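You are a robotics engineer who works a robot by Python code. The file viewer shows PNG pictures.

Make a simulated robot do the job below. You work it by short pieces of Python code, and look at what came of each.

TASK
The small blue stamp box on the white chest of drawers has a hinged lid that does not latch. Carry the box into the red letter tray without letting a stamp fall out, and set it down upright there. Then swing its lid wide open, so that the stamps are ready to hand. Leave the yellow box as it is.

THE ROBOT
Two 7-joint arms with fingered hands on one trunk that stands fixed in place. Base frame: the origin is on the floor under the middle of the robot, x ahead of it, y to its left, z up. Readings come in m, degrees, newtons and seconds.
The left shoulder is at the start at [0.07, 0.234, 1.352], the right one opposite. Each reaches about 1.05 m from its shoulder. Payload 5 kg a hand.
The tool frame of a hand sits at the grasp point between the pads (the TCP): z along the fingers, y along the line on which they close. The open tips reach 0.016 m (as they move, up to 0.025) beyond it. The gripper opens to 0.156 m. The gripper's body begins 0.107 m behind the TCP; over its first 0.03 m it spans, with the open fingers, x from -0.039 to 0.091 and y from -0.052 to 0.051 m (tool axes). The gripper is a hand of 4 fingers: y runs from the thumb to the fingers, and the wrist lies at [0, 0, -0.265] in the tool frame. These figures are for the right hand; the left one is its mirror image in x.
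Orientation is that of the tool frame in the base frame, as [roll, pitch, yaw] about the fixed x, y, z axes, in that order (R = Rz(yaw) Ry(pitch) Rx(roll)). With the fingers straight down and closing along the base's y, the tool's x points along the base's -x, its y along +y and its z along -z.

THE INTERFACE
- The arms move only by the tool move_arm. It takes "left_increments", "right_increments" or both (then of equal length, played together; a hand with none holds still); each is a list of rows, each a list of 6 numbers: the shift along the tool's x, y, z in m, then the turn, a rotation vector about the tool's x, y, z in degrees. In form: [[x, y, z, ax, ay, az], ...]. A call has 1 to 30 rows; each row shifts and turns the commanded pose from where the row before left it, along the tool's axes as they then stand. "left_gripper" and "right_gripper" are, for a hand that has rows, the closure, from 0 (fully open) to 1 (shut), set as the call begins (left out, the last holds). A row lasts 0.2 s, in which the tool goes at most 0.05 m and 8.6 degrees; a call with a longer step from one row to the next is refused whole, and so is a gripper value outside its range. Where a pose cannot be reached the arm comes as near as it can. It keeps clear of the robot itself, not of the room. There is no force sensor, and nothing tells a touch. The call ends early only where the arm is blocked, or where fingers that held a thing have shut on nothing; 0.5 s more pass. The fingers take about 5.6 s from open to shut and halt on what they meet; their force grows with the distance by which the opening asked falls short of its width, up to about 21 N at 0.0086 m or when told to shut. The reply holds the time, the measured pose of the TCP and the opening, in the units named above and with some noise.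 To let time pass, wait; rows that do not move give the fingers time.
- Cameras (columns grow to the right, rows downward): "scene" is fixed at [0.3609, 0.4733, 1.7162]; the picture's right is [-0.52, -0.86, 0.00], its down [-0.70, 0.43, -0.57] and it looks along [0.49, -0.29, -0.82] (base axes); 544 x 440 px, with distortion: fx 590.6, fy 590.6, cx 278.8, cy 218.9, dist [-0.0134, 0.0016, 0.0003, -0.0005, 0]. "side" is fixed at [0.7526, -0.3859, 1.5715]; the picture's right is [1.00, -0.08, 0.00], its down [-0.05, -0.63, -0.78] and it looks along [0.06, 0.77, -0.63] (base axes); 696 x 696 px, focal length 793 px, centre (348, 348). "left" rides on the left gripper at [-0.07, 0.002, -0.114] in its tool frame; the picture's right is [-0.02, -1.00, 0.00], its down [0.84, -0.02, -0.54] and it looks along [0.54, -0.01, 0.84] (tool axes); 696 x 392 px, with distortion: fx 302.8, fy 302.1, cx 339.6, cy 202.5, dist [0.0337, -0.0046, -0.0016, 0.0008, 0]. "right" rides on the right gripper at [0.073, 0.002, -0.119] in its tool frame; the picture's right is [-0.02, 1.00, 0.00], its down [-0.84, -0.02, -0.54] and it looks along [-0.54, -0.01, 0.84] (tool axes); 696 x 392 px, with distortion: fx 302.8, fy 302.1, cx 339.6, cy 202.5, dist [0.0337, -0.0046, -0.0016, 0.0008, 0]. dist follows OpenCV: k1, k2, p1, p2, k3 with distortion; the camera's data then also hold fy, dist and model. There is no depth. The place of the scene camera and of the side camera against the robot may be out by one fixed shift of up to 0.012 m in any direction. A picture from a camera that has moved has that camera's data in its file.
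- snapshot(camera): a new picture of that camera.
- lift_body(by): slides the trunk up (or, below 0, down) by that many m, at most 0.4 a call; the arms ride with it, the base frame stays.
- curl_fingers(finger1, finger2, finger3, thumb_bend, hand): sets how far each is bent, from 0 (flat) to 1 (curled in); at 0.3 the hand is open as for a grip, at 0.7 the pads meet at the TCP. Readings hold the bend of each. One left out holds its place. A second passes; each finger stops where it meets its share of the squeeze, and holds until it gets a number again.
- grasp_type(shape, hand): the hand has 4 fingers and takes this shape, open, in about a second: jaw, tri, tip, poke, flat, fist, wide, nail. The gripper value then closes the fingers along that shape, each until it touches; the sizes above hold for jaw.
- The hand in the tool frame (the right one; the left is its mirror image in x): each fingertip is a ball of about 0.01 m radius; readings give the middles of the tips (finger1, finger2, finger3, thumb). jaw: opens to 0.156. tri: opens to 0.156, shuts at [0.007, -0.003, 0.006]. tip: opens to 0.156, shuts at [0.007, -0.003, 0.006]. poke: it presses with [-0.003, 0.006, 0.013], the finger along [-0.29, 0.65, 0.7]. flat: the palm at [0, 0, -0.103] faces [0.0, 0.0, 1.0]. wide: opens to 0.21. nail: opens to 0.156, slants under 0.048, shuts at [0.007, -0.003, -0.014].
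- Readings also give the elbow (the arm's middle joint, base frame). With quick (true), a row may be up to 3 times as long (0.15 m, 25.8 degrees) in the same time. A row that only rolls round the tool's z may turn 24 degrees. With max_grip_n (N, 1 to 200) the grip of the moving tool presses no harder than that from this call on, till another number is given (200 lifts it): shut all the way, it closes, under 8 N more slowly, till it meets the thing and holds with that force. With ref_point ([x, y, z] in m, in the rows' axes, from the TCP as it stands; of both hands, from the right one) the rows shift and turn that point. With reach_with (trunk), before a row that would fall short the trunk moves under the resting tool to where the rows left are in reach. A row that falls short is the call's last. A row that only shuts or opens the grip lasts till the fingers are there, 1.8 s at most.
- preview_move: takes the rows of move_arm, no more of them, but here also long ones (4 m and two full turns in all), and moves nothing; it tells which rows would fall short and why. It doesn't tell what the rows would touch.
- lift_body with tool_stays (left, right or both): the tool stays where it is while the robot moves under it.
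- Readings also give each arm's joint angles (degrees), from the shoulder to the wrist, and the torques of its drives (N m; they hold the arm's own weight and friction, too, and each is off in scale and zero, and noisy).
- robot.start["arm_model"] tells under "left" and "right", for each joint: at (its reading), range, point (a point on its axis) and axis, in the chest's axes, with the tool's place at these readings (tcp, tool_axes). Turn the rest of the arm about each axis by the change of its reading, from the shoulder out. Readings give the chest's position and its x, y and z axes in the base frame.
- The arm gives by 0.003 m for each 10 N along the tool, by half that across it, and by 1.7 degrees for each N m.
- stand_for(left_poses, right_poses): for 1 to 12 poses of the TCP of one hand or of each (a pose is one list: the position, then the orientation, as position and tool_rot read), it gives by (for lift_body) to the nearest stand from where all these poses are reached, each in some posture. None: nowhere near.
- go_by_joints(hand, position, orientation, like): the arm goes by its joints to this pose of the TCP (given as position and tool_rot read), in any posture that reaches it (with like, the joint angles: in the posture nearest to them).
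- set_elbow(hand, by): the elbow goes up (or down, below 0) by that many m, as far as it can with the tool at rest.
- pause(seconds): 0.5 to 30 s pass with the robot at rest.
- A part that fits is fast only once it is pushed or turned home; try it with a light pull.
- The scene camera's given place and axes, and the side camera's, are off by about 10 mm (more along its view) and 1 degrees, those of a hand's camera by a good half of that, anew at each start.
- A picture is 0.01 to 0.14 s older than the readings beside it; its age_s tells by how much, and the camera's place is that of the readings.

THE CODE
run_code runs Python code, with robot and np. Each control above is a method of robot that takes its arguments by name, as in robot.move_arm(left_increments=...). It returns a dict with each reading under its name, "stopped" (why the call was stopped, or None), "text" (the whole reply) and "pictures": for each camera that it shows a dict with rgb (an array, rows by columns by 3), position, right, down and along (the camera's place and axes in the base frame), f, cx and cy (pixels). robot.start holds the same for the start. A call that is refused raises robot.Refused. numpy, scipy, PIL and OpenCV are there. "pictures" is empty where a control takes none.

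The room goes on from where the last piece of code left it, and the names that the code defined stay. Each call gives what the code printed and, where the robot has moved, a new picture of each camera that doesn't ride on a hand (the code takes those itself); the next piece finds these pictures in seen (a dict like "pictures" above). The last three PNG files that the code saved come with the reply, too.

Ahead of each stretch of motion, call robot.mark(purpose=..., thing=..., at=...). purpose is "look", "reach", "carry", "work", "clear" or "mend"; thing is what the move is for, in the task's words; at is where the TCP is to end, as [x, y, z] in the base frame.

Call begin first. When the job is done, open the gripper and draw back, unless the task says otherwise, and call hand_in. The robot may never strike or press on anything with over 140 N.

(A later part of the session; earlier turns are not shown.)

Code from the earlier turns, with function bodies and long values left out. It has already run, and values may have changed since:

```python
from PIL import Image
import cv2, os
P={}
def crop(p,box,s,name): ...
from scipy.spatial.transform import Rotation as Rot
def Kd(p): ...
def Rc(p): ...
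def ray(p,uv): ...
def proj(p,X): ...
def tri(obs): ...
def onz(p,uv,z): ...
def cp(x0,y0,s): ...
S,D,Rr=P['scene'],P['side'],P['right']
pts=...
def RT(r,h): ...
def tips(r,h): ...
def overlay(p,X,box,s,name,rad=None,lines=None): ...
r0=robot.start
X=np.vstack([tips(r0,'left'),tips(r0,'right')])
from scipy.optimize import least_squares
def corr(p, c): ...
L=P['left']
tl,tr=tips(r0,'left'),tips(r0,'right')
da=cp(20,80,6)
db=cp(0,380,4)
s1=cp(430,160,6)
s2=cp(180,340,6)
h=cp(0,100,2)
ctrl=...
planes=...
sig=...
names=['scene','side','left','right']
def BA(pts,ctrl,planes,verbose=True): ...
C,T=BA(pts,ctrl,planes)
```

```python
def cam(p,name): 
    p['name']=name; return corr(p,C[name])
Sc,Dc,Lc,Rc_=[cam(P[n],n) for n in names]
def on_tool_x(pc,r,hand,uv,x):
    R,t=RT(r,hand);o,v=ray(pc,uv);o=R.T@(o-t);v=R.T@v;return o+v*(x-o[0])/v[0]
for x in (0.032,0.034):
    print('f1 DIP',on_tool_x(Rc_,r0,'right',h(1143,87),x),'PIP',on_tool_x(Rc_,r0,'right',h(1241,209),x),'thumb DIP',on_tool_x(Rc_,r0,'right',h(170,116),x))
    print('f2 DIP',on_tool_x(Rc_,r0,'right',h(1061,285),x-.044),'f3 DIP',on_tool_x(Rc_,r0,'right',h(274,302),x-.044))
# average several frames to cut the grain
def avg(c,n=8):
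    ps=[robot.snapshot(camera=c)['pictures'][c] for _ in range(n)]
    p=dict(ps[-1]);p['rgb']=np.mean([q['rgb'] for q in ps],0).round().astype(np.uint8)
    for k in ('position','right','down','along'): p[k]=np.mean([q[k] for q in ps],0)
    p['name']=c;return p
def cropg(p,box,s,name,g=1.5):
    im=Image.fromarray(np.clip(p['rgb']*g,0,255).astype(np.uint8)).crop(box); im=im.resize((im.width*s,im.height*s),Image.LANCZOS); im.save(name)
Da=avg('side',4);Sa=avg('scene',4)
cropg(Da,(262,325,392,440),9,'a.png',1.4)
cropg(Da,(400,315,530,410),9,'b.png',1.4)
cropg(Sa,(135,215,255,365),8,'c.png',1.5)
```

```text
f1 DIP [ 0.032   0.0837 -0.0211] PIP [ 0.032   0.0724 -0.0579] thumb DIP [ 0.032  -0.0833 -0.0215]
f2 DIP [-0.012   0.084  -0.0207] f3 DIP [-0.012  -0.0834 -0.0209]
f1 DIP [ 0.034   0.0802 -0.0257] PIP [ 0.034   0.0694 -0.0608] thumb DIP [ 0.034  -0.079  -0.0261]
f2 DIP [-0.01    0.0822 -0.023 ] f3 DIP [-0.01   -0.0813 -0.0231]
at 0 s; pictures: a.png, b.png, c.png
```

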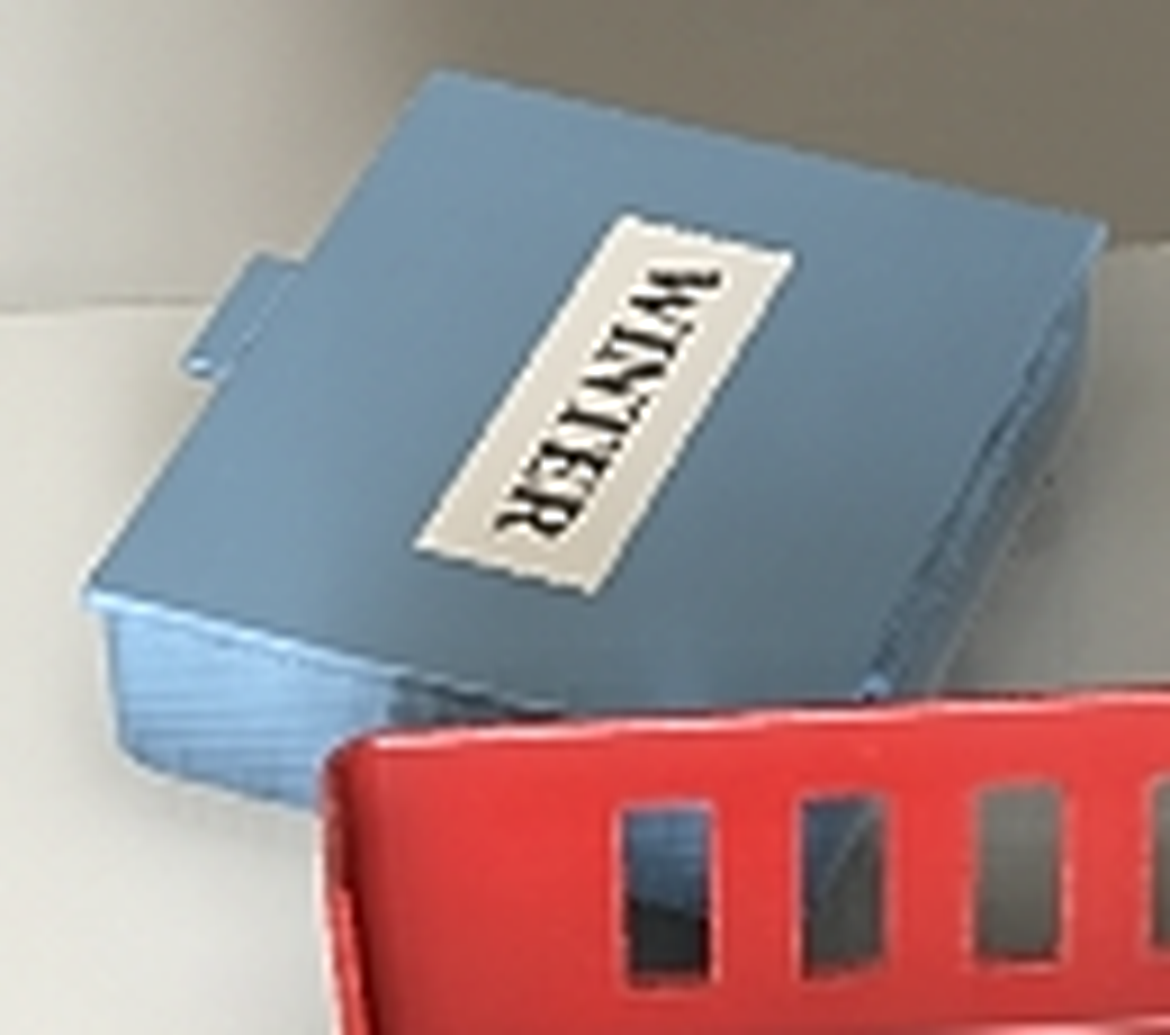

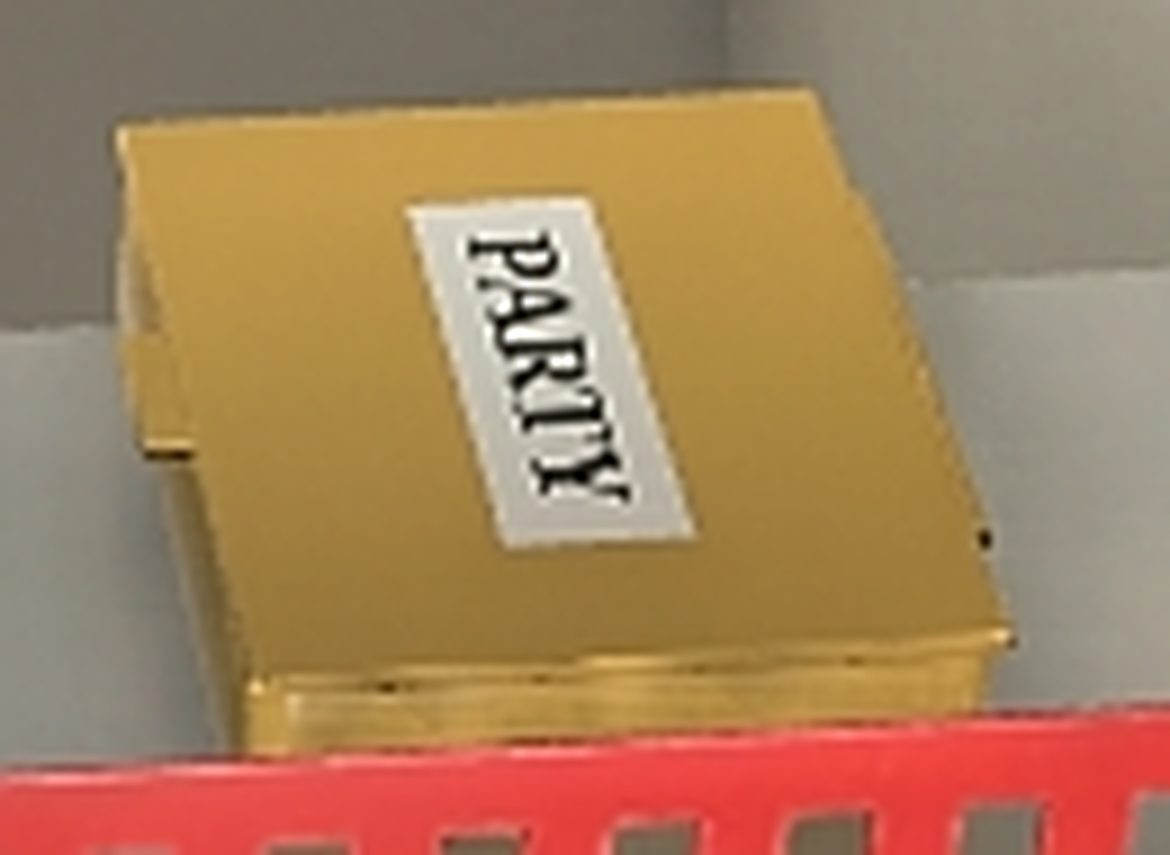

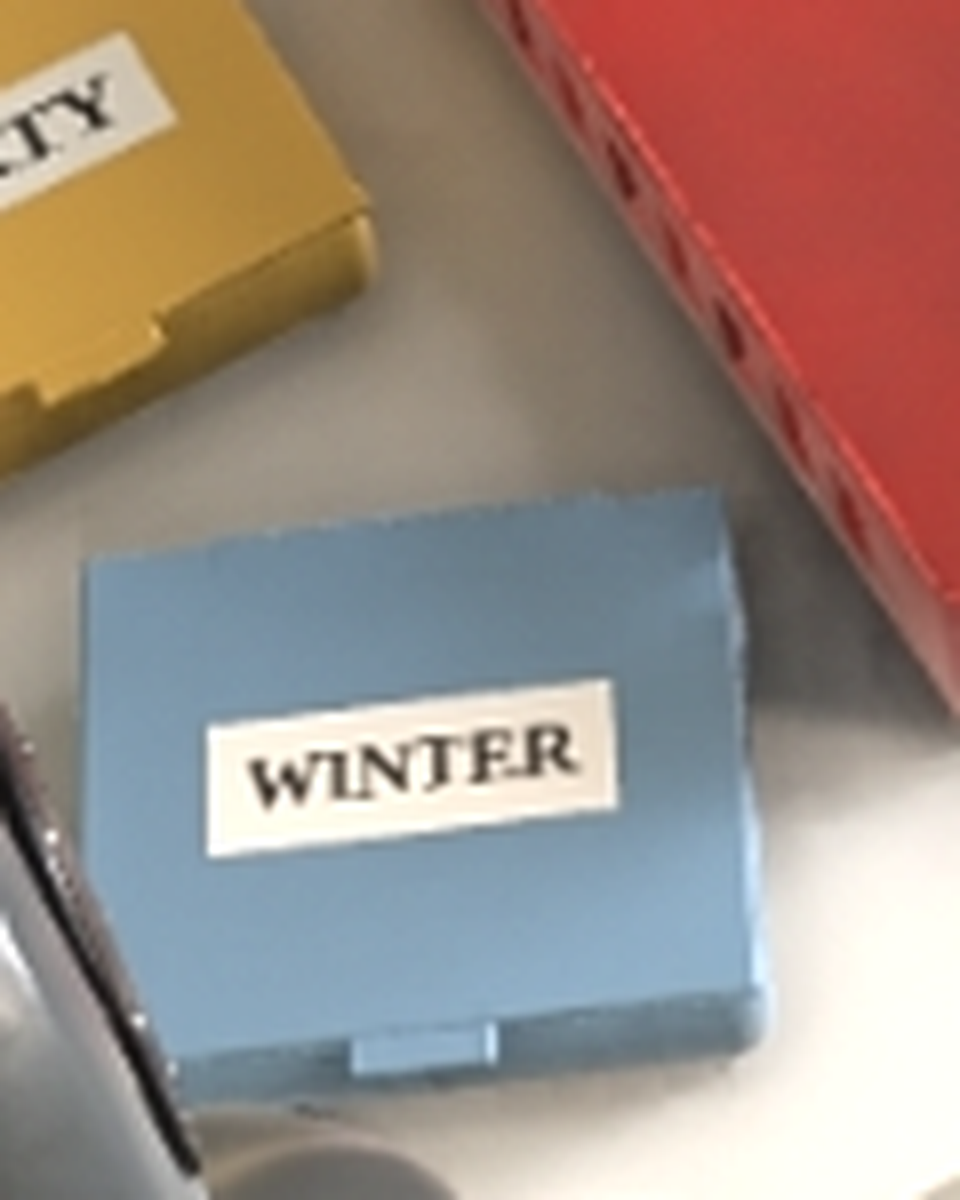

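```python
yaw=-25.1
u=np.array([np.cos(np.radians(yaw)),np.sin(np.radians(yaw)),0]);v=np.array([-u[1],u[0],0]);ez=np.array([0,0,1.])
c0=np.mean([T[k] for k in ['lab BL','lab BR','lab FR','lab FL']],0);print(c0)
loc=lambda X:np.array([(X-c0)@u,(X-c0)@v,X[2]])
a9=cp(262,325,9);c8=cp(135,215,8)
for n,p,f,uv,z in [('side right bottom',Dc,a9,(150,770),.860),('side right bottom',Dc,a9,(300,810),.860),('side right top',Dc,a9,(250,628),.8953),('side back bottom',Dc,a9,(1020,535),.860),
 ('scene right bottom',Sc,c8,(767,950),.860),('scene right bottom',Sc,c8,(747,660),.860),('scene right top',Sc,c8,(748,950),.8953),('scene left top',Sc,c8,(86,700),.8953),('scene front bottom',Sc,c8,(600,1068),.860),('scene front top',Sc,c8,(600,1005),.8953),
 ('tab',Sc,c8,(352,1078),.8953),('tab',Sc,c8,(497,1063),.8953),('tab',Dc,a9,(258,253),.8953),('tab',Dc,a9,(180,362),.8953),('hinge end',Dc,a9,(878,688),.894)]:
    print(n,loc(onz(p,f(*uv),z)))
for k in planes['lid']: print(k,loc(T[k]))
R0=np.diag([-1.,1,-1])
def Ry(a): return Rot.from_euler('y',a,degrees=True).as_matrix()
def Rz(a): return Rot.from_euler('z',a,degrees=True).as_matrix()
def eul(R): return Rot.from_matrix(R).as_euler('xyz',degrees=True)
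cmd={hh:RT(r0,hh) for hh in('left','right')}
def rows(start,poses):
    R,t=start;out=[]
    for R2,t2 in poses:
        out.append([float(x) for x in np.r_[R.T@(t2-t),np.degrees(Rot.from_matrix(R.T@R2).as_rotvec())]]);R,t=R2,t2
    return out
def slerp(Ra,Rb,s): return Ra@Rot.from_rotvec(s*Rot.from_matrix(Ra.T@Rb).as_rotvec()).as_matrix()
def curve(start,end,n,via=(),ease=True):
    from math import comb
    cps=[start[1],*[np.array(x) for x in via],np.array(end[1])];m=len(cps)-1;out=[]
    for i in range(1,n+1):
        s=i/n
        if ease: s=.4*s+.6*(3*s*s-2*s**3)
        out.append((slerp(start[0],end[0],s),sum(comb(m,k)*s**k*(1-s)**(m-k)*cps[k] for k in range(m+1))))
    return out
Rg=Rz(yaw)@Ry(-14)@R0
mid=np.array([c0[0],c0[1],0.8795])-0.006*u
tg=mid-Rg[:,2]*0.0105
pre=tg+np.array([0,0,.07])-0.012*u
print(Rg,tg,pre)
Rp=Ry(-14)@R0
tp=np.array([0.845,0.179,tg[2]+.003])
print(robot.preview_move(left_increments=rows(cmd['left'],[(Rg,pre),(Rg,tg),(Rg,tg+[0,0,.1]),(Rp,tp+[0,0,.1]),(Rp,tp)]))['text'])
```

```text
[0.7927 0.406  0.8954]
side right bottom [-0.0479 -0.0619  0.86  ]
side right bottom [-0.0241 -0.0621  0.86  ]
side right top [-0.0293 -0.0638  0.8953]
side back bottom [0.0539 0.0306 0.86  ]
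scene right bottom [-0.0318 -0.0644  0.86  ]
scene right bottom [ 0.0331 -0.0651  0.86  ]
scene right top [-0.0471 -0.063   0.8953]
scene left top [0.0236 0.064  0.8953]
scene front bottom [-0.0523 -0.0298  0.86  ]
scene front top [-0.0546 -0.0341  0.8953]
tab [-0.0631  0.0133  0.8953]
tab [-0.0637 -0.0141  0.8953]
tab [-0.0621  0.0134  0.8953]
tab [-0.0626 -0.0139  0.8953]
hinge end [ 0.0578 -0.0434  0.894 ]
lid BL [0.0558 0.0642 0.8953]
lid BR [ 0.0572 -0.0621  0.8953]
lid FR [-0.0545 -0.0642  0.8952]
lid FL [-0.0545  0.0647  0.8954]
lab BL [0.0139 0.0402 0.8955]
lab BR [ 0.0136 -0.0403  0.8953]
lab FR [-0.0139 -0.0399  0.8953]
lab FL [-0.0137  0.0401  0.8955]
tab L [-0.0627  0.0132  0.8953]
tab R [-0.0623 -0.0137  0.8951]
[[-0.8787  0.4242  0.2191]
 [ 0.4116  0.9056 -0.1026]
 [-0.2419  0.     -0.9703]] [0.7849 0.4097 0.8897] [0.7741 0.4148 0.9597]
left hand would fall short: row 2, 3, 4, 5 (row 2: joint 1, 2 at its end (1 is at the shoulder); short by 0.064 m and 0.0 degrees; another posture of the arm reaches the last pose; with reach_with the robot looks for a place from which the rows are in reach)
left fingertips at the last pose, as now bent (base frame): [[0.867, 0.267, 0.893], [0.824, 0.267, 0.883], [0.824, 0.091, 0.883], [0.867, 0.091, 0.893]]
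at 0 s; pictures: scene, side
```

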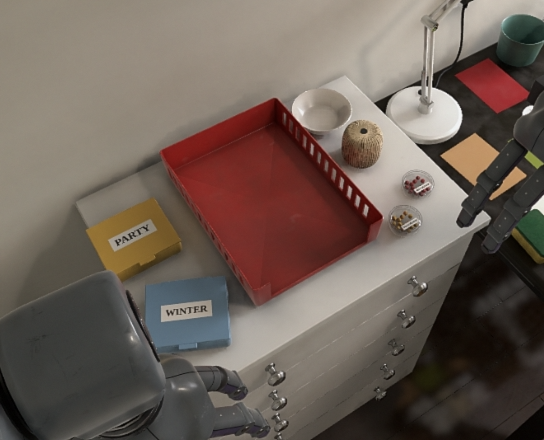

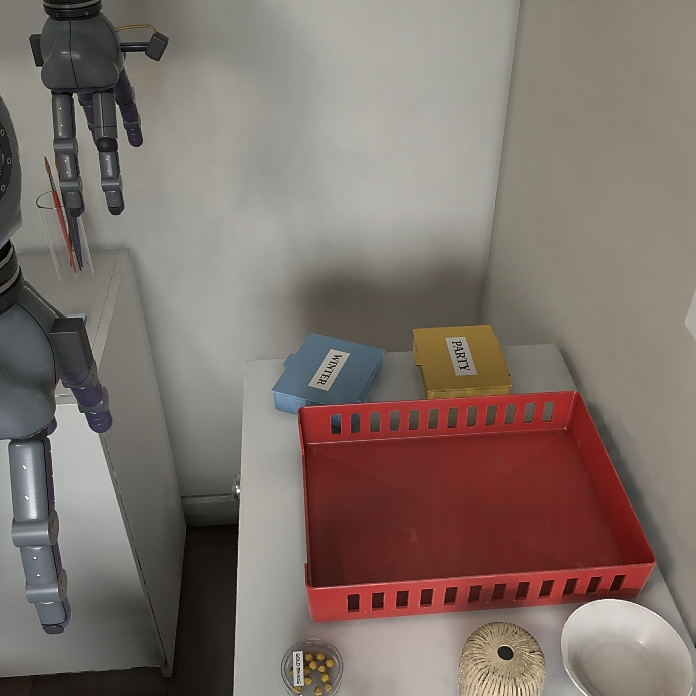

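```python
AM=r0['arm_model']
def fk(hand,q,chest=np.array(r0['chest position'])):
    m=AM[hand];R=np.eye(3);t=np.zeros(3);J=[]
    for i in range(7):
        p=np.array(m['point'][i]);a=np.array(m['axis'][i]);a/=np.linalg.norm(a)
        J.append(R@p+t+chest)
        Ri=Rot.from_rotvec(a*np.radians(q[i]-m['at'][i])).as_matrix()
        t=t+R@(p-Ri@p);R=R@Ri
    return R@np.array(m['tool_axes']).T,R@np.array(m['tcp'])+t+chest,np.array(J)
def ik(hand,R,t,q0,w=2e-4):
    rg=np.array(AM[hand]['range'])
    def f(q):
        Rq,tq,_=fk(hand,q);return np.r_[(tq-t)*10,Rot.from_matrix(Rq.T@R).as_rotvec()*2,w*(q-q0)]
    s=least_squares(f,np.clip(q0,rg[:,0]+3,rg[:,1]-3),bounds=(rg[:,0]+2,rg[:,1]-2));return s.x,np.linalg.norm(s.fun[:6])
q0=np.array(r0['left_joint angles'])
for seed in [q0,[50,60,-40,60,-70,70,-100],[60,40,-50,60,-70,70,-100]]:
    q,e=ik('left',Rg,pre,np.array(seed,float));print('seed',q.round(0),e,fk('left',q)[2][3])
    qq=q
    for R,t in [(Rg,tg),(Rg,tg+[0,0,.1]),(Rp,tp+[0,0,.1]),(Rp,tp)]:
        qq,e=ik('left',R,t,qq);print('   ',qq.round(0),round(e,4),fk('left',qq)[2][3])
    for s in np.linspace(0,1,6):
        R,t,J=fk('left',q0+(q-q0)*s);print('      ',t,R[:,2],J[3])
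for via in [[0.56,0.50,1.0],[0.60,0.50,0.98],[0.62,0.48,1.02],[0.58,0.42,1.02]]:
    ps=curve(cmd['left'],(Rg,pre),12,via=[via])
    print(via,robot.preview_move(left_increments=rows(cmd['left'],ps+[(Rg,tg),(Rg,tg+[0,0,.1]),(Rp,tp+[0,0,.1]),(Rp,tp)]))['text'])
```

```text
seed [ -64.  145.    8.   66.  -16.   38. -134.] 0.08021481832718043 [0.3453 0.4316 1.4508]
    [ -64.  145.    3.   75.   -5.   23. -143.] 0.4832 [0.344  0.4339 1.4499]
    [ -64.  145.   12.   62.  -20.   44. -131.] 0.0361 [0.3462 0.43   1.4516]
    [-64. 145.  34.  77. -59.  33. -67.] 0.8185 [0.3501 0.4202 1.4592]
    [-64. 145.  24.  82. -51.  19. -73.] 1.2831 [0.3488 0.4243 1.4554]
       [0.5338 0.5127 1.1467] [-0.0008 -0.0007 -1.    ] [0.1148 0.5766 1.424 ]
       [0.5627 0.5082 1.1237] [ 0.0041 -0.0642 -0.9979] [0.1451 0.5612 1.4614]
       [0.6054 0.499  1.0978] [ 0.0393 -0.1002 -0.9942] [0.1889 0.5383 1.4858]
       [0.6584 0.4825 1.0642] [ 0.0966 -0.1121 -0.989 ] [0.2412 0.5086 1.4932]
       [0.7156 0.4555 1.0198] [ 0.1679 -0.1085 -0.9798] [0.2956 0.4728 1.4814]
       [0.7691 0.4147 0.9629] [ 0.2453 -0.1001 -0.9643] [0.3453 0.4316 1.4508]
seed [  61.   50.  -59.   55. -103.   73. -115.] 6.486377345001166e-05 [0.2953 0.4849 1.2484]
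    [  59.   44.  -60.   46. -104.   67. -119.] 0.0 [0.3106 0.4583 1.2248]
    [  64.   49.  -59.   54. -104.   76. -115.] 0.0 [0.3051 0.4797 1.2582]
    [  72.   24.  -65.   46. -118.   77.  -71.] 0.0001 [0.3916 0.3482 1.2627]
    [  67.   19.  -66.   37. -120.   68.  -74.] 0.0 [0.3889 0.3216 1.2292]
       [0.5338 0.5127 1.1467] [-0.0008 -0.0007 -1.    ] [0.1148 0.5766 1.424 ]
       [0.5482 0.5685 1.0989] [ 0.0842 -0.0806 -0.9932] [0.1019 0.5853 1.3622]
       [0.5784 0.5768 1.0355] [ 0.1361 -0.1486 -0.9795] [0.1199 0.5797 1.3019]
       [0.6301 0.5425 0.9797] [ 0.1615 -0.1886 -0.9687] [0.1651 0.5601 1.2568]
       [0.6982 0.4815 0.9508] [ 0.1791 -0.179  -0.9674] [0.2278 0.5279 1.2373]
       [0.7741 0.4148 0.9597] [ 0.2191 -0.1026 -0.9703] [0.2953 0.4849 1.2484]
seed [  64.   51.  -65.   55.  -99.   72. -115.] 3.389177293239798e-05 [0.2967 0.488  1.2595]
    [  61.   45.  -66.   46. -100.   66. -119.] 0.0 [0.3127 0.4612 1.2343]
    [  67.   50.  -65.   54. -100.   74. -115.] 0.0 [0.3059 0.4828 1.2691]
    [  74.   24.  -71.   46. -114.   76.  -70.] 0.0001 [0.3935 0.3508 1.2736]
    [  69.   20.  -71.   36. -115.   67.  -74.] 0.0 [0.3915 0.3232 1.2376]
       [0.5338 0.5127 1.1467] [-0.0008 -0.0007 -1.    ] [0.1148 0.5766 1.424 ]
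       [0.5472 0.5667 1.0962] [ 0.0812 -0.0901 -0.9926] [0.1016 0.5853 1.363 ]
       [0.5775 0.572  1.031 ] [ 0.1318 -0.1646 -0.9775] [0.1202 0.5799 1.3038]
       [0.6297 0.5353 0.9751] [ 0.1563 -0.2058 -0.966 ] [0.1663 0.5608 1.2607]
       [0.6979 0.4752 0.9478] [ 0.1745 -0.1907 -0.966 ] [0.2296 0.5295 1.2443]
       [0.7741 0.4148 0.9597] [ 0.2191 -0.1026 -0.9703] [0.2967 0.488  1.2595]
[0.56, 0.5, 1.0] left hand would fall short: row 13, 14, 15, 16 (row 13: joint 1, 2 at its end (1 is at the shoulder); short by 0.063 m and 0.0 degrees; another posture of the arm reaches the last pose; with reach_with the robot looks for a place from which the rows are in reach)
left fingertips at the last pose, as now bent (base frame): [[0.867, 0.267, 0.893], [0.824, 0.267, 0.882], [0.824, 0.091, 0.882], [0.866, 0.091, 0.893]]
[0.6, 0.5, 0.98] left hand would fall short: row 13, 14, 15, 16 (row 13: joint 1, 2 at its end (1 is at the shoulder); short by 0.064 m and 0.0 degrees; another posture of the arm reaches the last pose; with reach_with the robot looks for a place from which the rows are in reach)
left fingertips at the last pose, as now bent (base frame): [[0.867, 0.267, 0.893], [0.824, 0.267, 0.882], [0.824, 0.091, 0.882], [0.867, 0.091, 0.893]]
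[0.62, 0.48, 1.02] left hand would fall short: row 13, 14, 15, 16 (row 13: joint 1, 2 at its end (1 is at the shoulder); short by 0.063 m and 0.0 degrees; another posture of the arm reaches the last pose; with reach_with the robot looks for a place from which the rows are in reach)
left fingertips at the last pose, as now bent (base frame): [[0.867, 0.267, 0.893], [0.824, 0.267, 0.883], [0.824, 0.091, 0.883], [0.866, 0.091, 0.893]]
[0.58, 0.42, 1.02] left hand would fall short: row 13, 14, 15, 16 (row 13: joint 1, 2 at its end (1 is at the shoulder); short by 0.063 m and 0.0 degrees; another posture of the arm reaches the last pose; with reach_with the robot looks for a place from which the rows are in reach)
left fingertips at the last pose, as now bent (base frame): [[0.867, 0.267, 0.893], [0.824, 0.267, 0.883], [0.824, 0.091, 0.883], [0.867, 0.091, 0.893]]
at 0 s; pictures: scene, side
```

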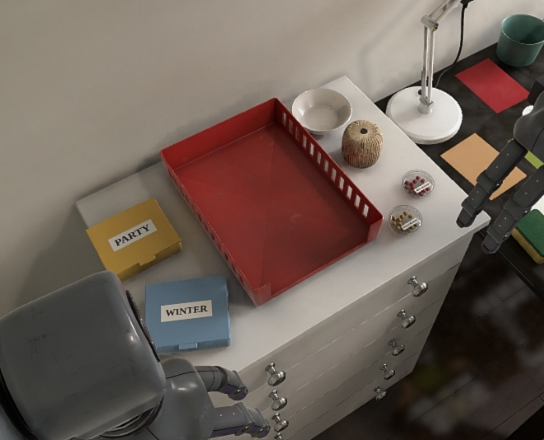

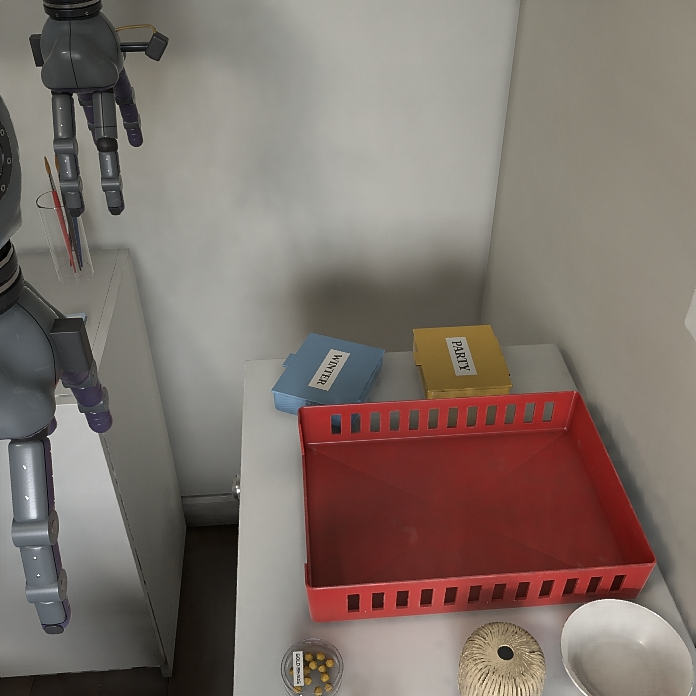

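```python
pre=tg+np.array([0,0,.10])-0.016*u
q,e=ik('left',Rg,pre,np.array([58,49,-52,57,-106,77,-115.]));print(q,e)
robot.mark(purpose='reach',thing='blue stamp box',at=[float(x) for x in tg])
r1=robot.go_by_joints(hand='left',position=[float(x) for x in pre],orientation=[float(x) for x in eul(Rg)],like=[float(x) for x in q])
print(r1['text'])
cmd['left']=(Rg,pre)
s=robot.snapshot(camera='left');L1=s['pictures']['left'];L1['name']='left';print(s.keys())
def boxlines(c,u,zt,zb):
    v=np.cross(ez,u);c=np.array([c[0],c[1],0])
    f=lambda a,b,z:c+a*u+b*v+z*ez
    sq=[(-.0545,-.0645),(-.0545,.0645),(.055,.0645),(.055,-.0645),(-.0545,-.0645)]
    return [[f(a,b,zt) for a,b in sq],[f(a,b,zb) for a,b in sq],[f(a,b,zt) for a,b in [(-.0545,-.0135),(-.063,-.0135),(-.063,.0135),(-.0545,.0135)]]]
overlay(cam(L1,'left'),tips(r1,'left'),(0,0,696,392),2,'a.png',.01,boxlines(c0,u,.8953,.86))
crop(L1,(170,60,520,392),4,'b.png')
```

```text
[  59.5042   50.3676  -52.092    57.8982 -107.2509   78.1048 -114.6905] 3.2251237535929226e-06
t: 4.2
left_position: [0.7709, 0.4176, 0.99]
left_tool_rot: [180.0, 13.8, 154.9]
left_finger_gap: 0.156
left_shape: jaw
left_bend: [0.3, 0.3, 0.3, 0.3]
left_fingertips: [[-0.0217, 0.0881, 0.0062], [0.0218, 0.0885, 0.0068], [0.0225, -0.088, 0.0053], [-0.0225, -0.0886, 0.0064]]
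left_joint angles: [59.9, 50.4, -52.6, 57.8, -107.1, 78.2, -114.6]
left_joint torques: [36.65, 9.5, 12.62, 4.54, 1.14, -0.26, 0.0]
left_elbow: [0.2926, 0.4873, 1.2471]
right_position: [0.572, -0.0077, 1.1385]
right_tool_rot: [179.9, 0.0, -179.9]
right_finger_gap: 0.1559
right_shape: jaw
right_bend: [0.3, 0.3, 0.3, 0.3]
right_fingertips: [[0.0217, 0.0875, 0.0057], [-0.0217, 0.0864, 0.0061], [-0.0218, -0.087, 0.006], [0.0217, -0.0868, 0.0061]]
right_joint angles: [67.7, 26.0, -61.2, 110.1, 76.3, -113.6, -13.9]
right_joint torques: [18.9, -2.12, 18.82, 4.31, -0.89, -0.13, 0.3]
right_elbow: [0.3804, -0.3598, 1.2444]
trunk travel left (down, up): [-0.738, 0.202]
chest position: [0.0001, 0.0006, 1.3525]
chest axes: [[1.0, 0.0, -0.0001], [0.0, 1.0, -0.0002], [0.0001, 0.0002, 1.0]]
dict_keys(['stopped', 'text', 'taken', 'pictures'])
at 4 s; pictures: scene, side, a.png, b.png
```

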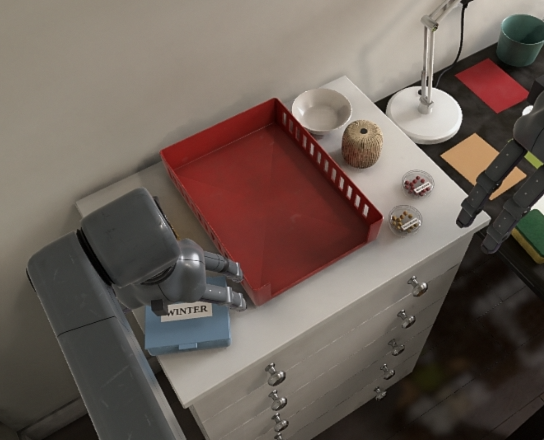

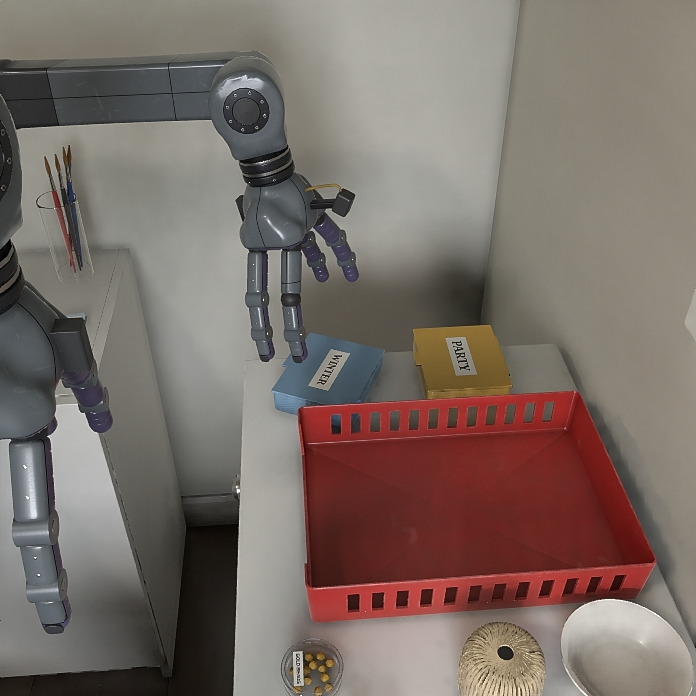

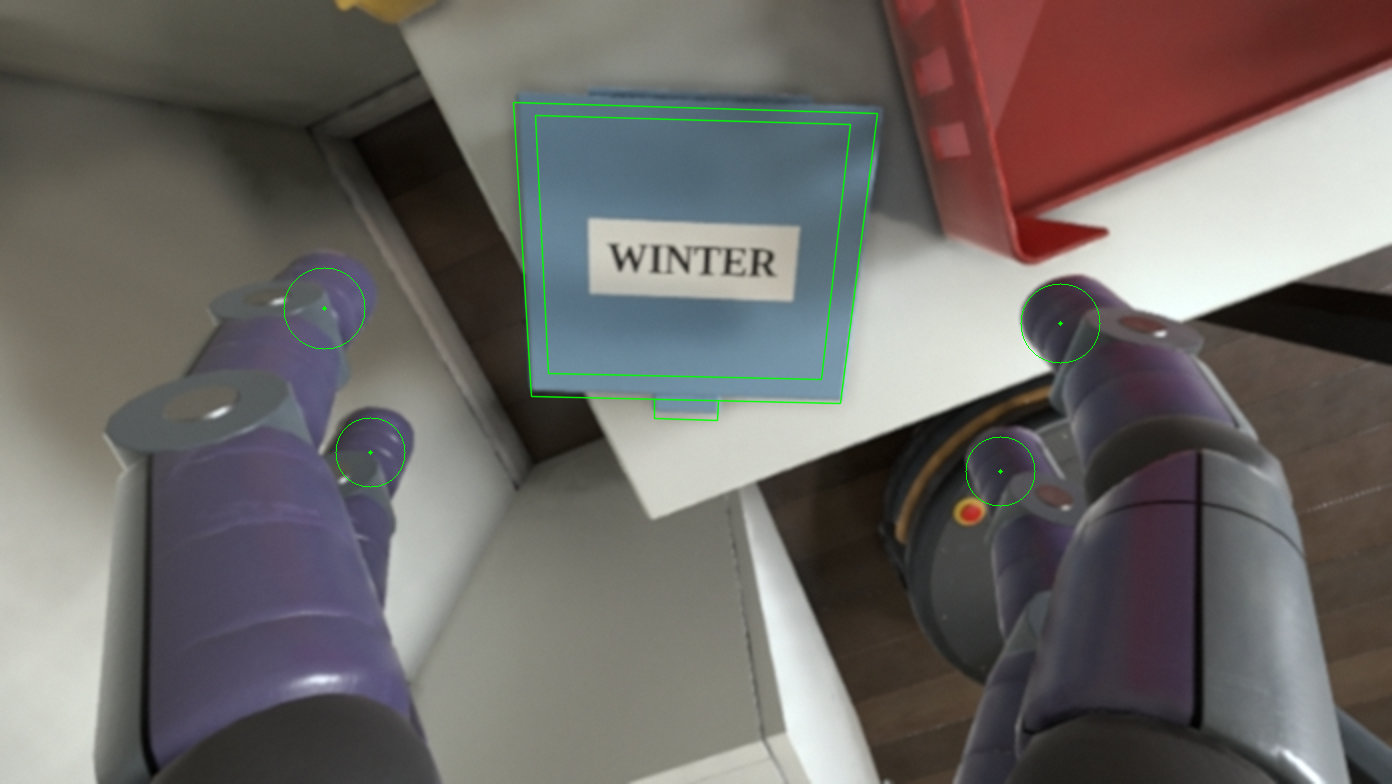

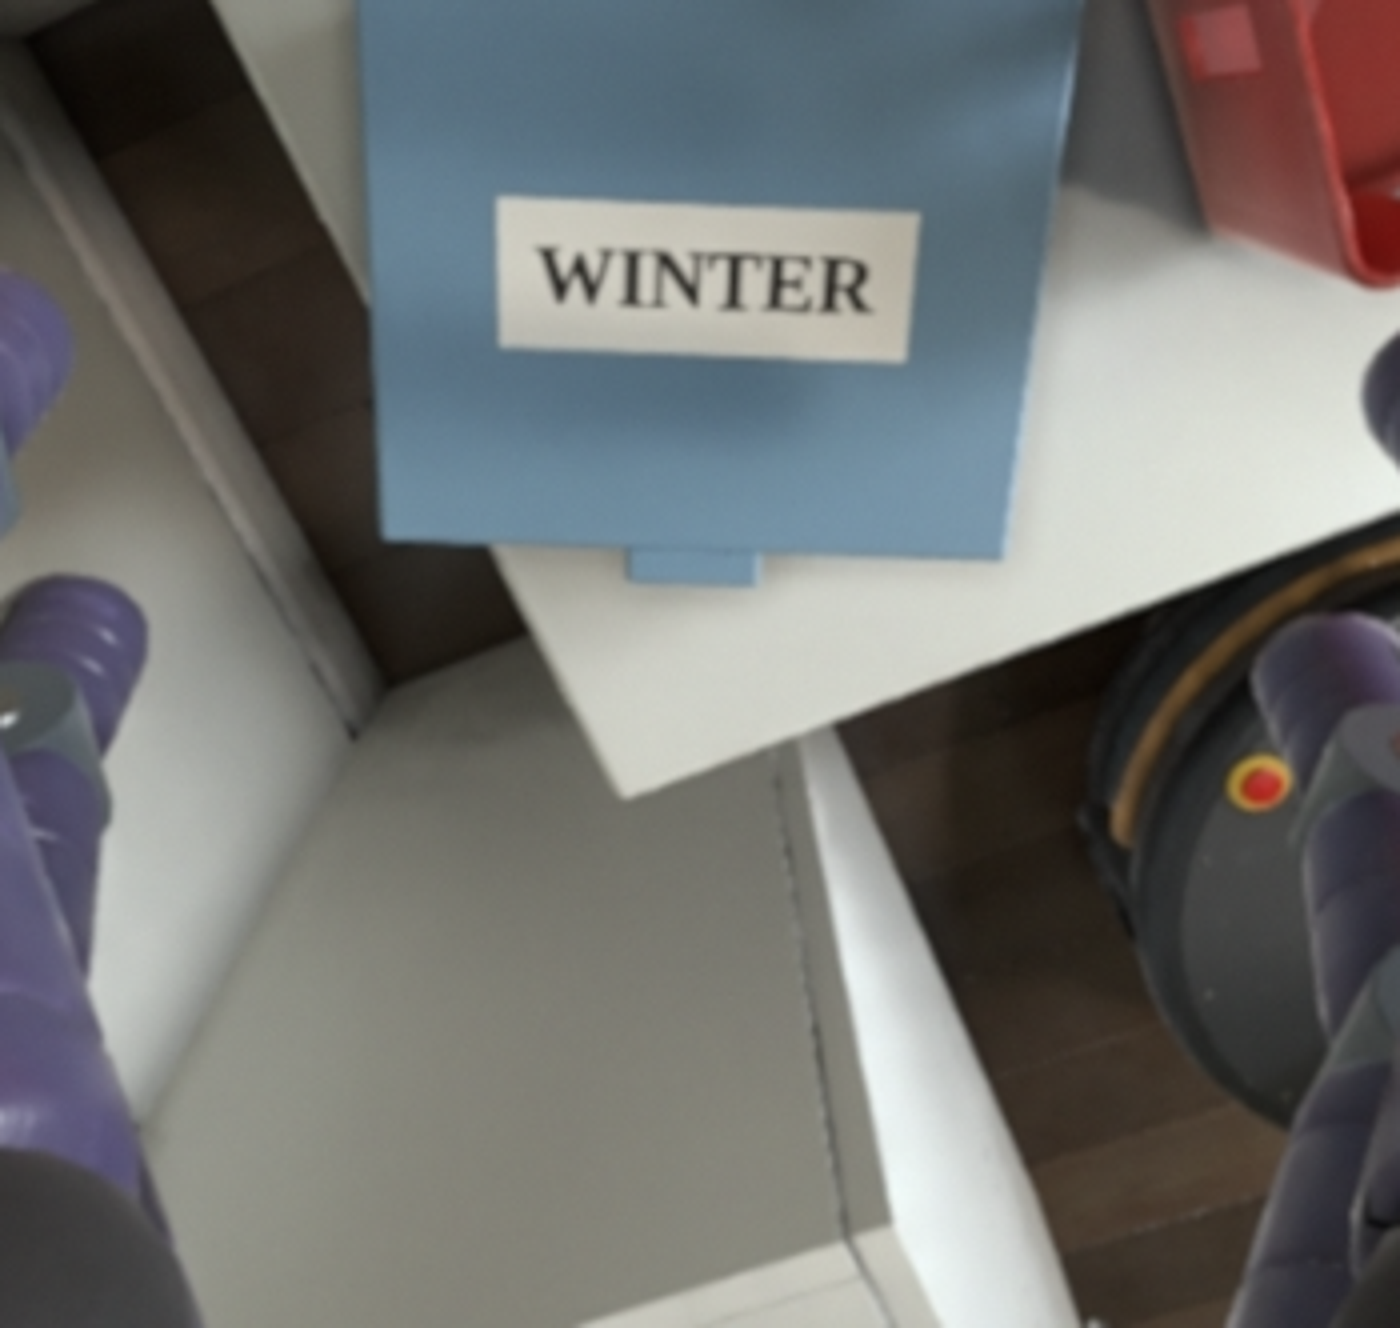

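```python
D1,S1=seen['side'],seen['scene'];D1['name']='side';S1['name']='scene'
l4=cp(170,60,4);l2=cp(0,0,2)
add={'lab BL':l4(496,197),'lab BR':l4(922,213),'lab FR':l4(907,364),'lab FL':l4(499,347),'lid FL':l4(382,540),'lid FR':l4(1006,560),'tab L':l4(627,583),'tab R':l4(759,587),'lid BL':l2(517,94),'lid BR':l2(883,107),'chest FL':l4(624,801),'tray FL':l2(1018,266)}
for k,uv in add.items(): pts[k].append((L1,uv))
pts['lid BR']=[o for o in pts['lid BR'] if o[0]['name']!='side'];sig['lid BR']=.8
pts['chest FL']=[o for o in pts['chest FL'] if o[0]['name']!='right'];sig['chest FL']=.8
C,T=BA(pts,ctrl,planes);print(C)
overlay(cam(D1,'side'),tips(r1,'left'),(235,230,395,430),5,'a.png',.01)
overlay(cam(S1,'scene'),tips(r1,'left'),(135,240,295,420),5,'b.png',.01)
```

```text
ctrl side [-0.4  0.3]
ctrl side [-0.3 -0.6]
ctrl side [-0.   0.1]
ctrl side [-0.5  0.8]
ctrl side [-0.3  0.5]
ctrl side [ 0.  -3.5]
ctrl scene [0.9 0.2]
ctrl scene [-0.4 -0.9]
ctrl scene [-0.4  0.2]
ctrl scene [-0.4  0.5]
ctrl left [-0.5 -0.9]
ctrl left [-1.7 -2.8]
ctrl left [ 1.2 -2. ]
ctrl left [ 0.9 -1.3]
ctrl right [1.5 0.8]
ctrl right [0.4 0.4]
ctrl right [ 0.6 -0. ]
ctrl right [-0.9 -0.7]
lid BL [0.871  0.4396 0.8949] [0.2 0.3] [-0.3 -0.1] [-0.1 -0.2]
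lid BR [0.8156 0.3227 0.8949] [ 0.3 -0.4] [-0.2  0.1]
lid FR [0.7167 0.3698 0.8949] [0.7 0.1] [ 0.1 -0.2] [-0.2 -0. ]
lid FL [0.772  0.4871 0.8948] [ 0.3 -0.3] [-0.1 -0.1] [0.1 0.1]
lab BL [0.8237 0.4353 0.895 ] [-0.2 -0.2] [0.2 0.5] [-0.   0.2]
lab BR [0.7891 0.3626 0.8949] [ 0.1 -0.1] [0.3 0.1] [-0.1  0.2]
lab FR [0.7637 0.3747 0.895 ] [0.2 0.2] [-0.3  0. ] [-0.2 -0.2]
lab FL [0.7984 0.4472 0.895 ] [-0.3 -0.1] [-0.   0.4] [0.  0.1]
tab L [0.7429 0.4442 0.8946] [-0.6  0. ] [ 0.1 -0.3] [-0.2  0.3] [0.4 0.3]
tab R [0.7314 0.4192 0.8947] [-0.  -0.6] [0.  0.3] [ 0.4 -0. ] [0.  0.1]
tray BL [1.0908 0.3025 0.925 ] [-0.4 -0.2] [-0.2  0.4]
tray BR [1.0922 0.0534 0.925 ] [-0.2  0.2] [-0.1  0.1] [-0.2  0.3]
tray FR [0.7516 0.0526 0.9251] [ 0.2 -0. ] [0.6 0.2] [ 0.4 -1. ]
tray FL [0.7514 0.3047 0.9249] [0.5 1.1] [ 0.4 -1.6] [ 0.3 -0.2]
tray FR bot [0.7549 0.0568 0.8595] [-0.2  0.3] [0.6 0.1] [-0.1 -1.1]
vase hole [ 0.9216 -0.0323  0.932 ] [-0.   0.3] [0. 0.] [-0.1  0.2]
chest BL [1.125  0.4744 0.8594] [-0.1 -0.1] [-0.1  0.1]
chest BR [ 1.1254 -0.1422  0.8594] [-0.1  0.1] [-0.1  0.1]
chest FL [0.6782 0.4758 0.8593] [-0.2 -0.5] [ 0.1 -0.2]
chest FR [ 0.6763 -0.1394  0.8594] [-0.4 -0.3] [-0.2 -0.4]
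yel BL [1.0262 0.4818 0.895 ] [0. 0.] [ 0. -0.]
yel BR [1.0271 0.3526 0.895 ] [-0.2 -0.8] [-0.4 -0. ]
yel FR [0.9151 0.3525 0.895 ] [0.3 0.9] [ 0.6 -0. ]
cab [0.4506 0.8869 0.8028] [-0.7 -0.1] [-0.  -0.6]
{'scene': array([-0.0028, -0.0057, -0.0199,  0.0012, -0.0132,  0.0302]), 'side': array([ 0.0059, -0.0004, -0.0093,  0.0021, -0.0049,  0.0024]), 'left': array([-0.0037, -0.0033, -0.0212, -0.    , -0.0013, -0.0078]), 'right': array([ 0.0048, -0.001 , -0.0005, -0.0026, -0.0124,  0.0058])}
at 4 s; pictures: a.png, b.png
```

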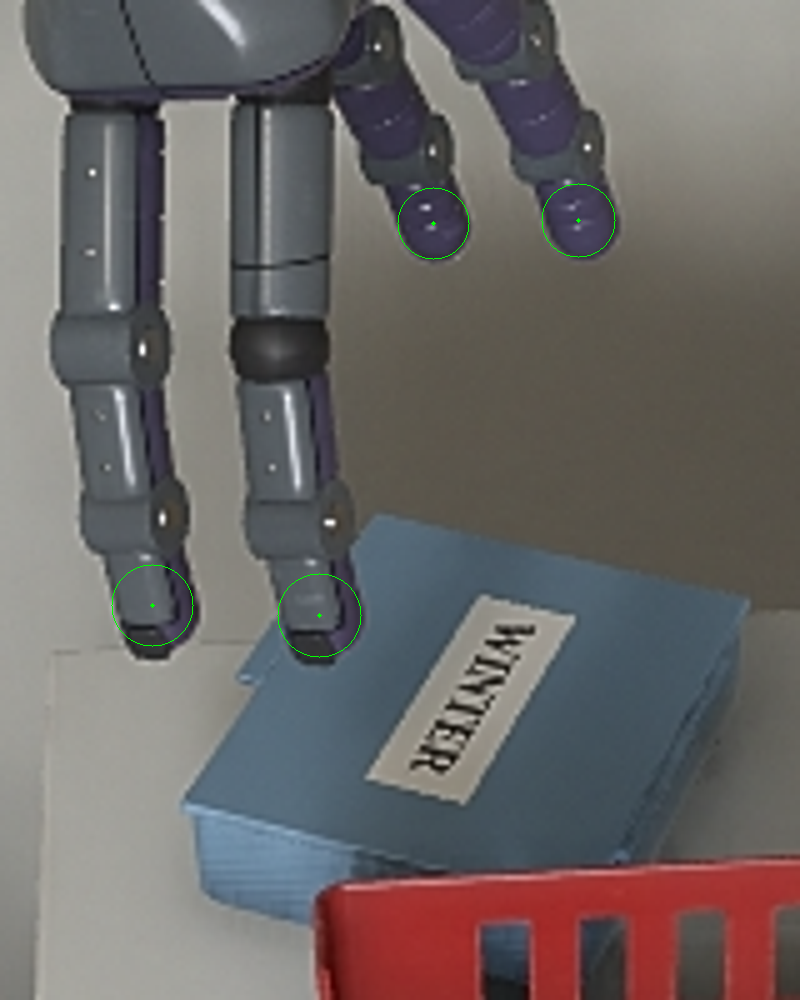

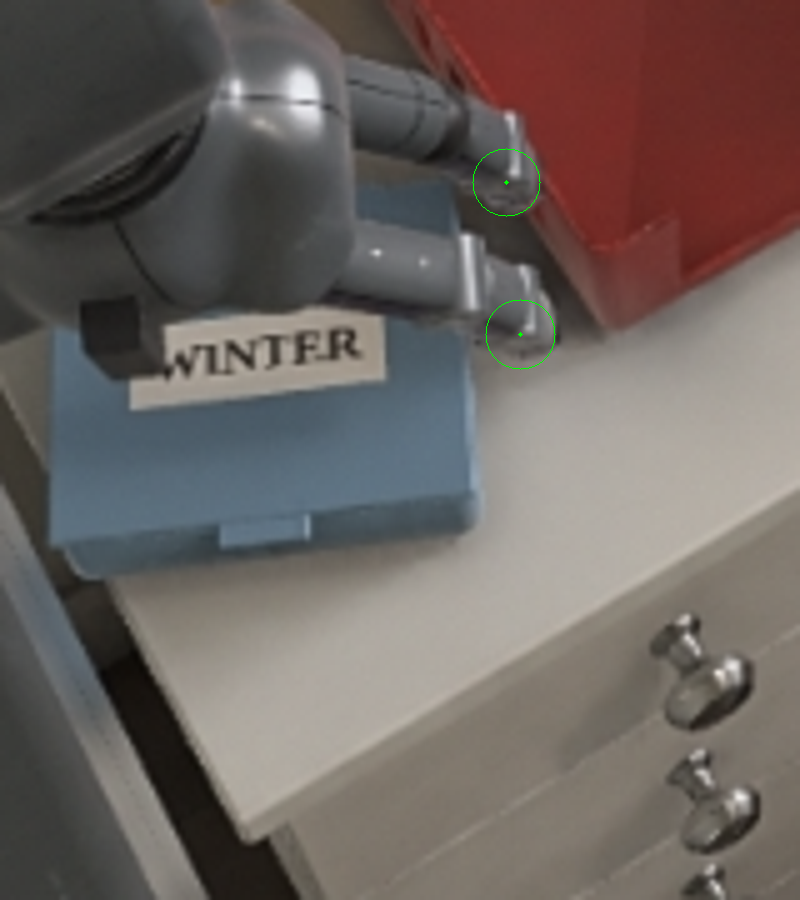

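```python
def short(r,hh):
    print('t',r['t'],'stopped',r['stopped'],r[hh+'_position'],r[hh+'_tool_rot'],'gap',r[hh+'_finger_gap'],r[hh+'_bend'],'\n tips',r[hh+'_fingertips'],'\n q',r[hh+'_joint angles'],'tau',r[hh+'_joint torques'],'chest',r['chest position'])
def move(left=None,right=None,**kw):
    a={}
    if left is not None: a['left_increments']=rows(cmd['left'],left)
    if right is not None: a['right_increments']=rows(cmd['right'],right)
    r=robot.move_arm(**a,**kw)
    for hh,ps in(('left',left),('right',right)):
        if ps is not None: cmd[hh]=ps[-1];short(r,hh);print(' aim',ps[-1][1])
    if r['stopped']: print(r['text'])
    return r
yaw=-25.25
u=np.array([np.cos(np.radians(yaw)),np.sin(np.radians(yaw)),0]);v=np.cross(ez,u)
c0=np.mean([T[k] for k in ['lab BL','lab BR','lab FR','lab FL']],0)
Rg=Rz(yaw)@Ry(-14)@R0
tg=np.array([c0[0],c0[1],0.8790])-0.006*u-Rg[:,2]*0.0105
tp=np.array([0.845,0.178,tg[2]+.003])
ps=curve(cmd['left'],(Rg,tg),8,via=[tg+[0,0,.05]])
pv=robot.preview_move(left_increments=rows(cmd['left'],ps+[(Rg,tg+[0,0,.1]),(Rp,tp+[0,0,.1]),(Rp,tp)]))['text'];print(pv)
assert 'fall short: row' not in pv
robot.mark(purpose='reach',thing='blue stamp box',at=[float(x) for x in tg])
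r2=move(left=ps,left_gripper=0.07)
if r2['stopped'] is None and np.linalg.norm(np.array(r2['left_position'])-tg)<.003:
    r3=move(left=[(Rg,tg)],left_gripper=1.0,max_grip_n=14)
    print(tips(r3,'left'))
L3=robot.snapshot(camera='left')['pictures']['left']
crop(L3,(0,0,696,392),2,'a.png')
crop(robot.snapshot(camera='side')['pictures']['side'],(235,280,415,440),5,'b.png')
```

```text
every row is in reach
left fingertips at the last pose, as now bent (base frame): [[0.868, 0.266, 0.892], [0.825, 0.266, 0.881], [0.825, 0.09, 0.881], [0.868, 0.09, 0.892]]
t 6.2 stopped None [0.7857, 0.4086, 0.8894] [-179.9, 13.8, 155.0] gap 0.1433 [0.33, 0.33, 0.33, 0.34] 
 tips [[-0.0223, 0.0817, 0.0063], [0.0211, 0.0819, 0.0066], [0.0223, -0.0826, 0.0062], [-0.0219, -0.082, 0.0064]] 
 q [56.6, 42.8, -54.3, 45.7, -108.1, 69.2, -119.6] tau [38.29, 9.71, 10.85, 4.88, 1.05, -0.3, -0.05] chest [0.0003, 0.0005, 1.3525]
 aim [0.786  0.4086 0.8892]
t 7.5 stopped None [0.7856, 0.409, 0.8896] [-179.9, 13.9, 155.0] gap 0.127 [0.38, 0.38, 0.38, 0.37] 
 tips [[-0.0221, 0.071, 0.0072], [0.0221, 0.0711, 0.0073], [0.0214, -0.0723, 0.0069], [-0.0217, -0.0727, 0.0075]] 
 q [56.6, 42.8, -54.3, 45.7, -108.0, 69.1, -119.6] tau [38.92, 8.91, 11.37, 4.89, 1.23, -0.14, -0.11] chest [0.0002, 0.0006, 1.3525]
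 aim [0.786  0.4086 0.8892]
[[0.8366 0.4635 0.8878]
 [0.7978 0.4817 0.8771]
 [0.7377 0.3516 0.8779]
 [0.7756 0.3334 0.8877]]
at 8 s; pictures: scene, side, a.png, b.png
```

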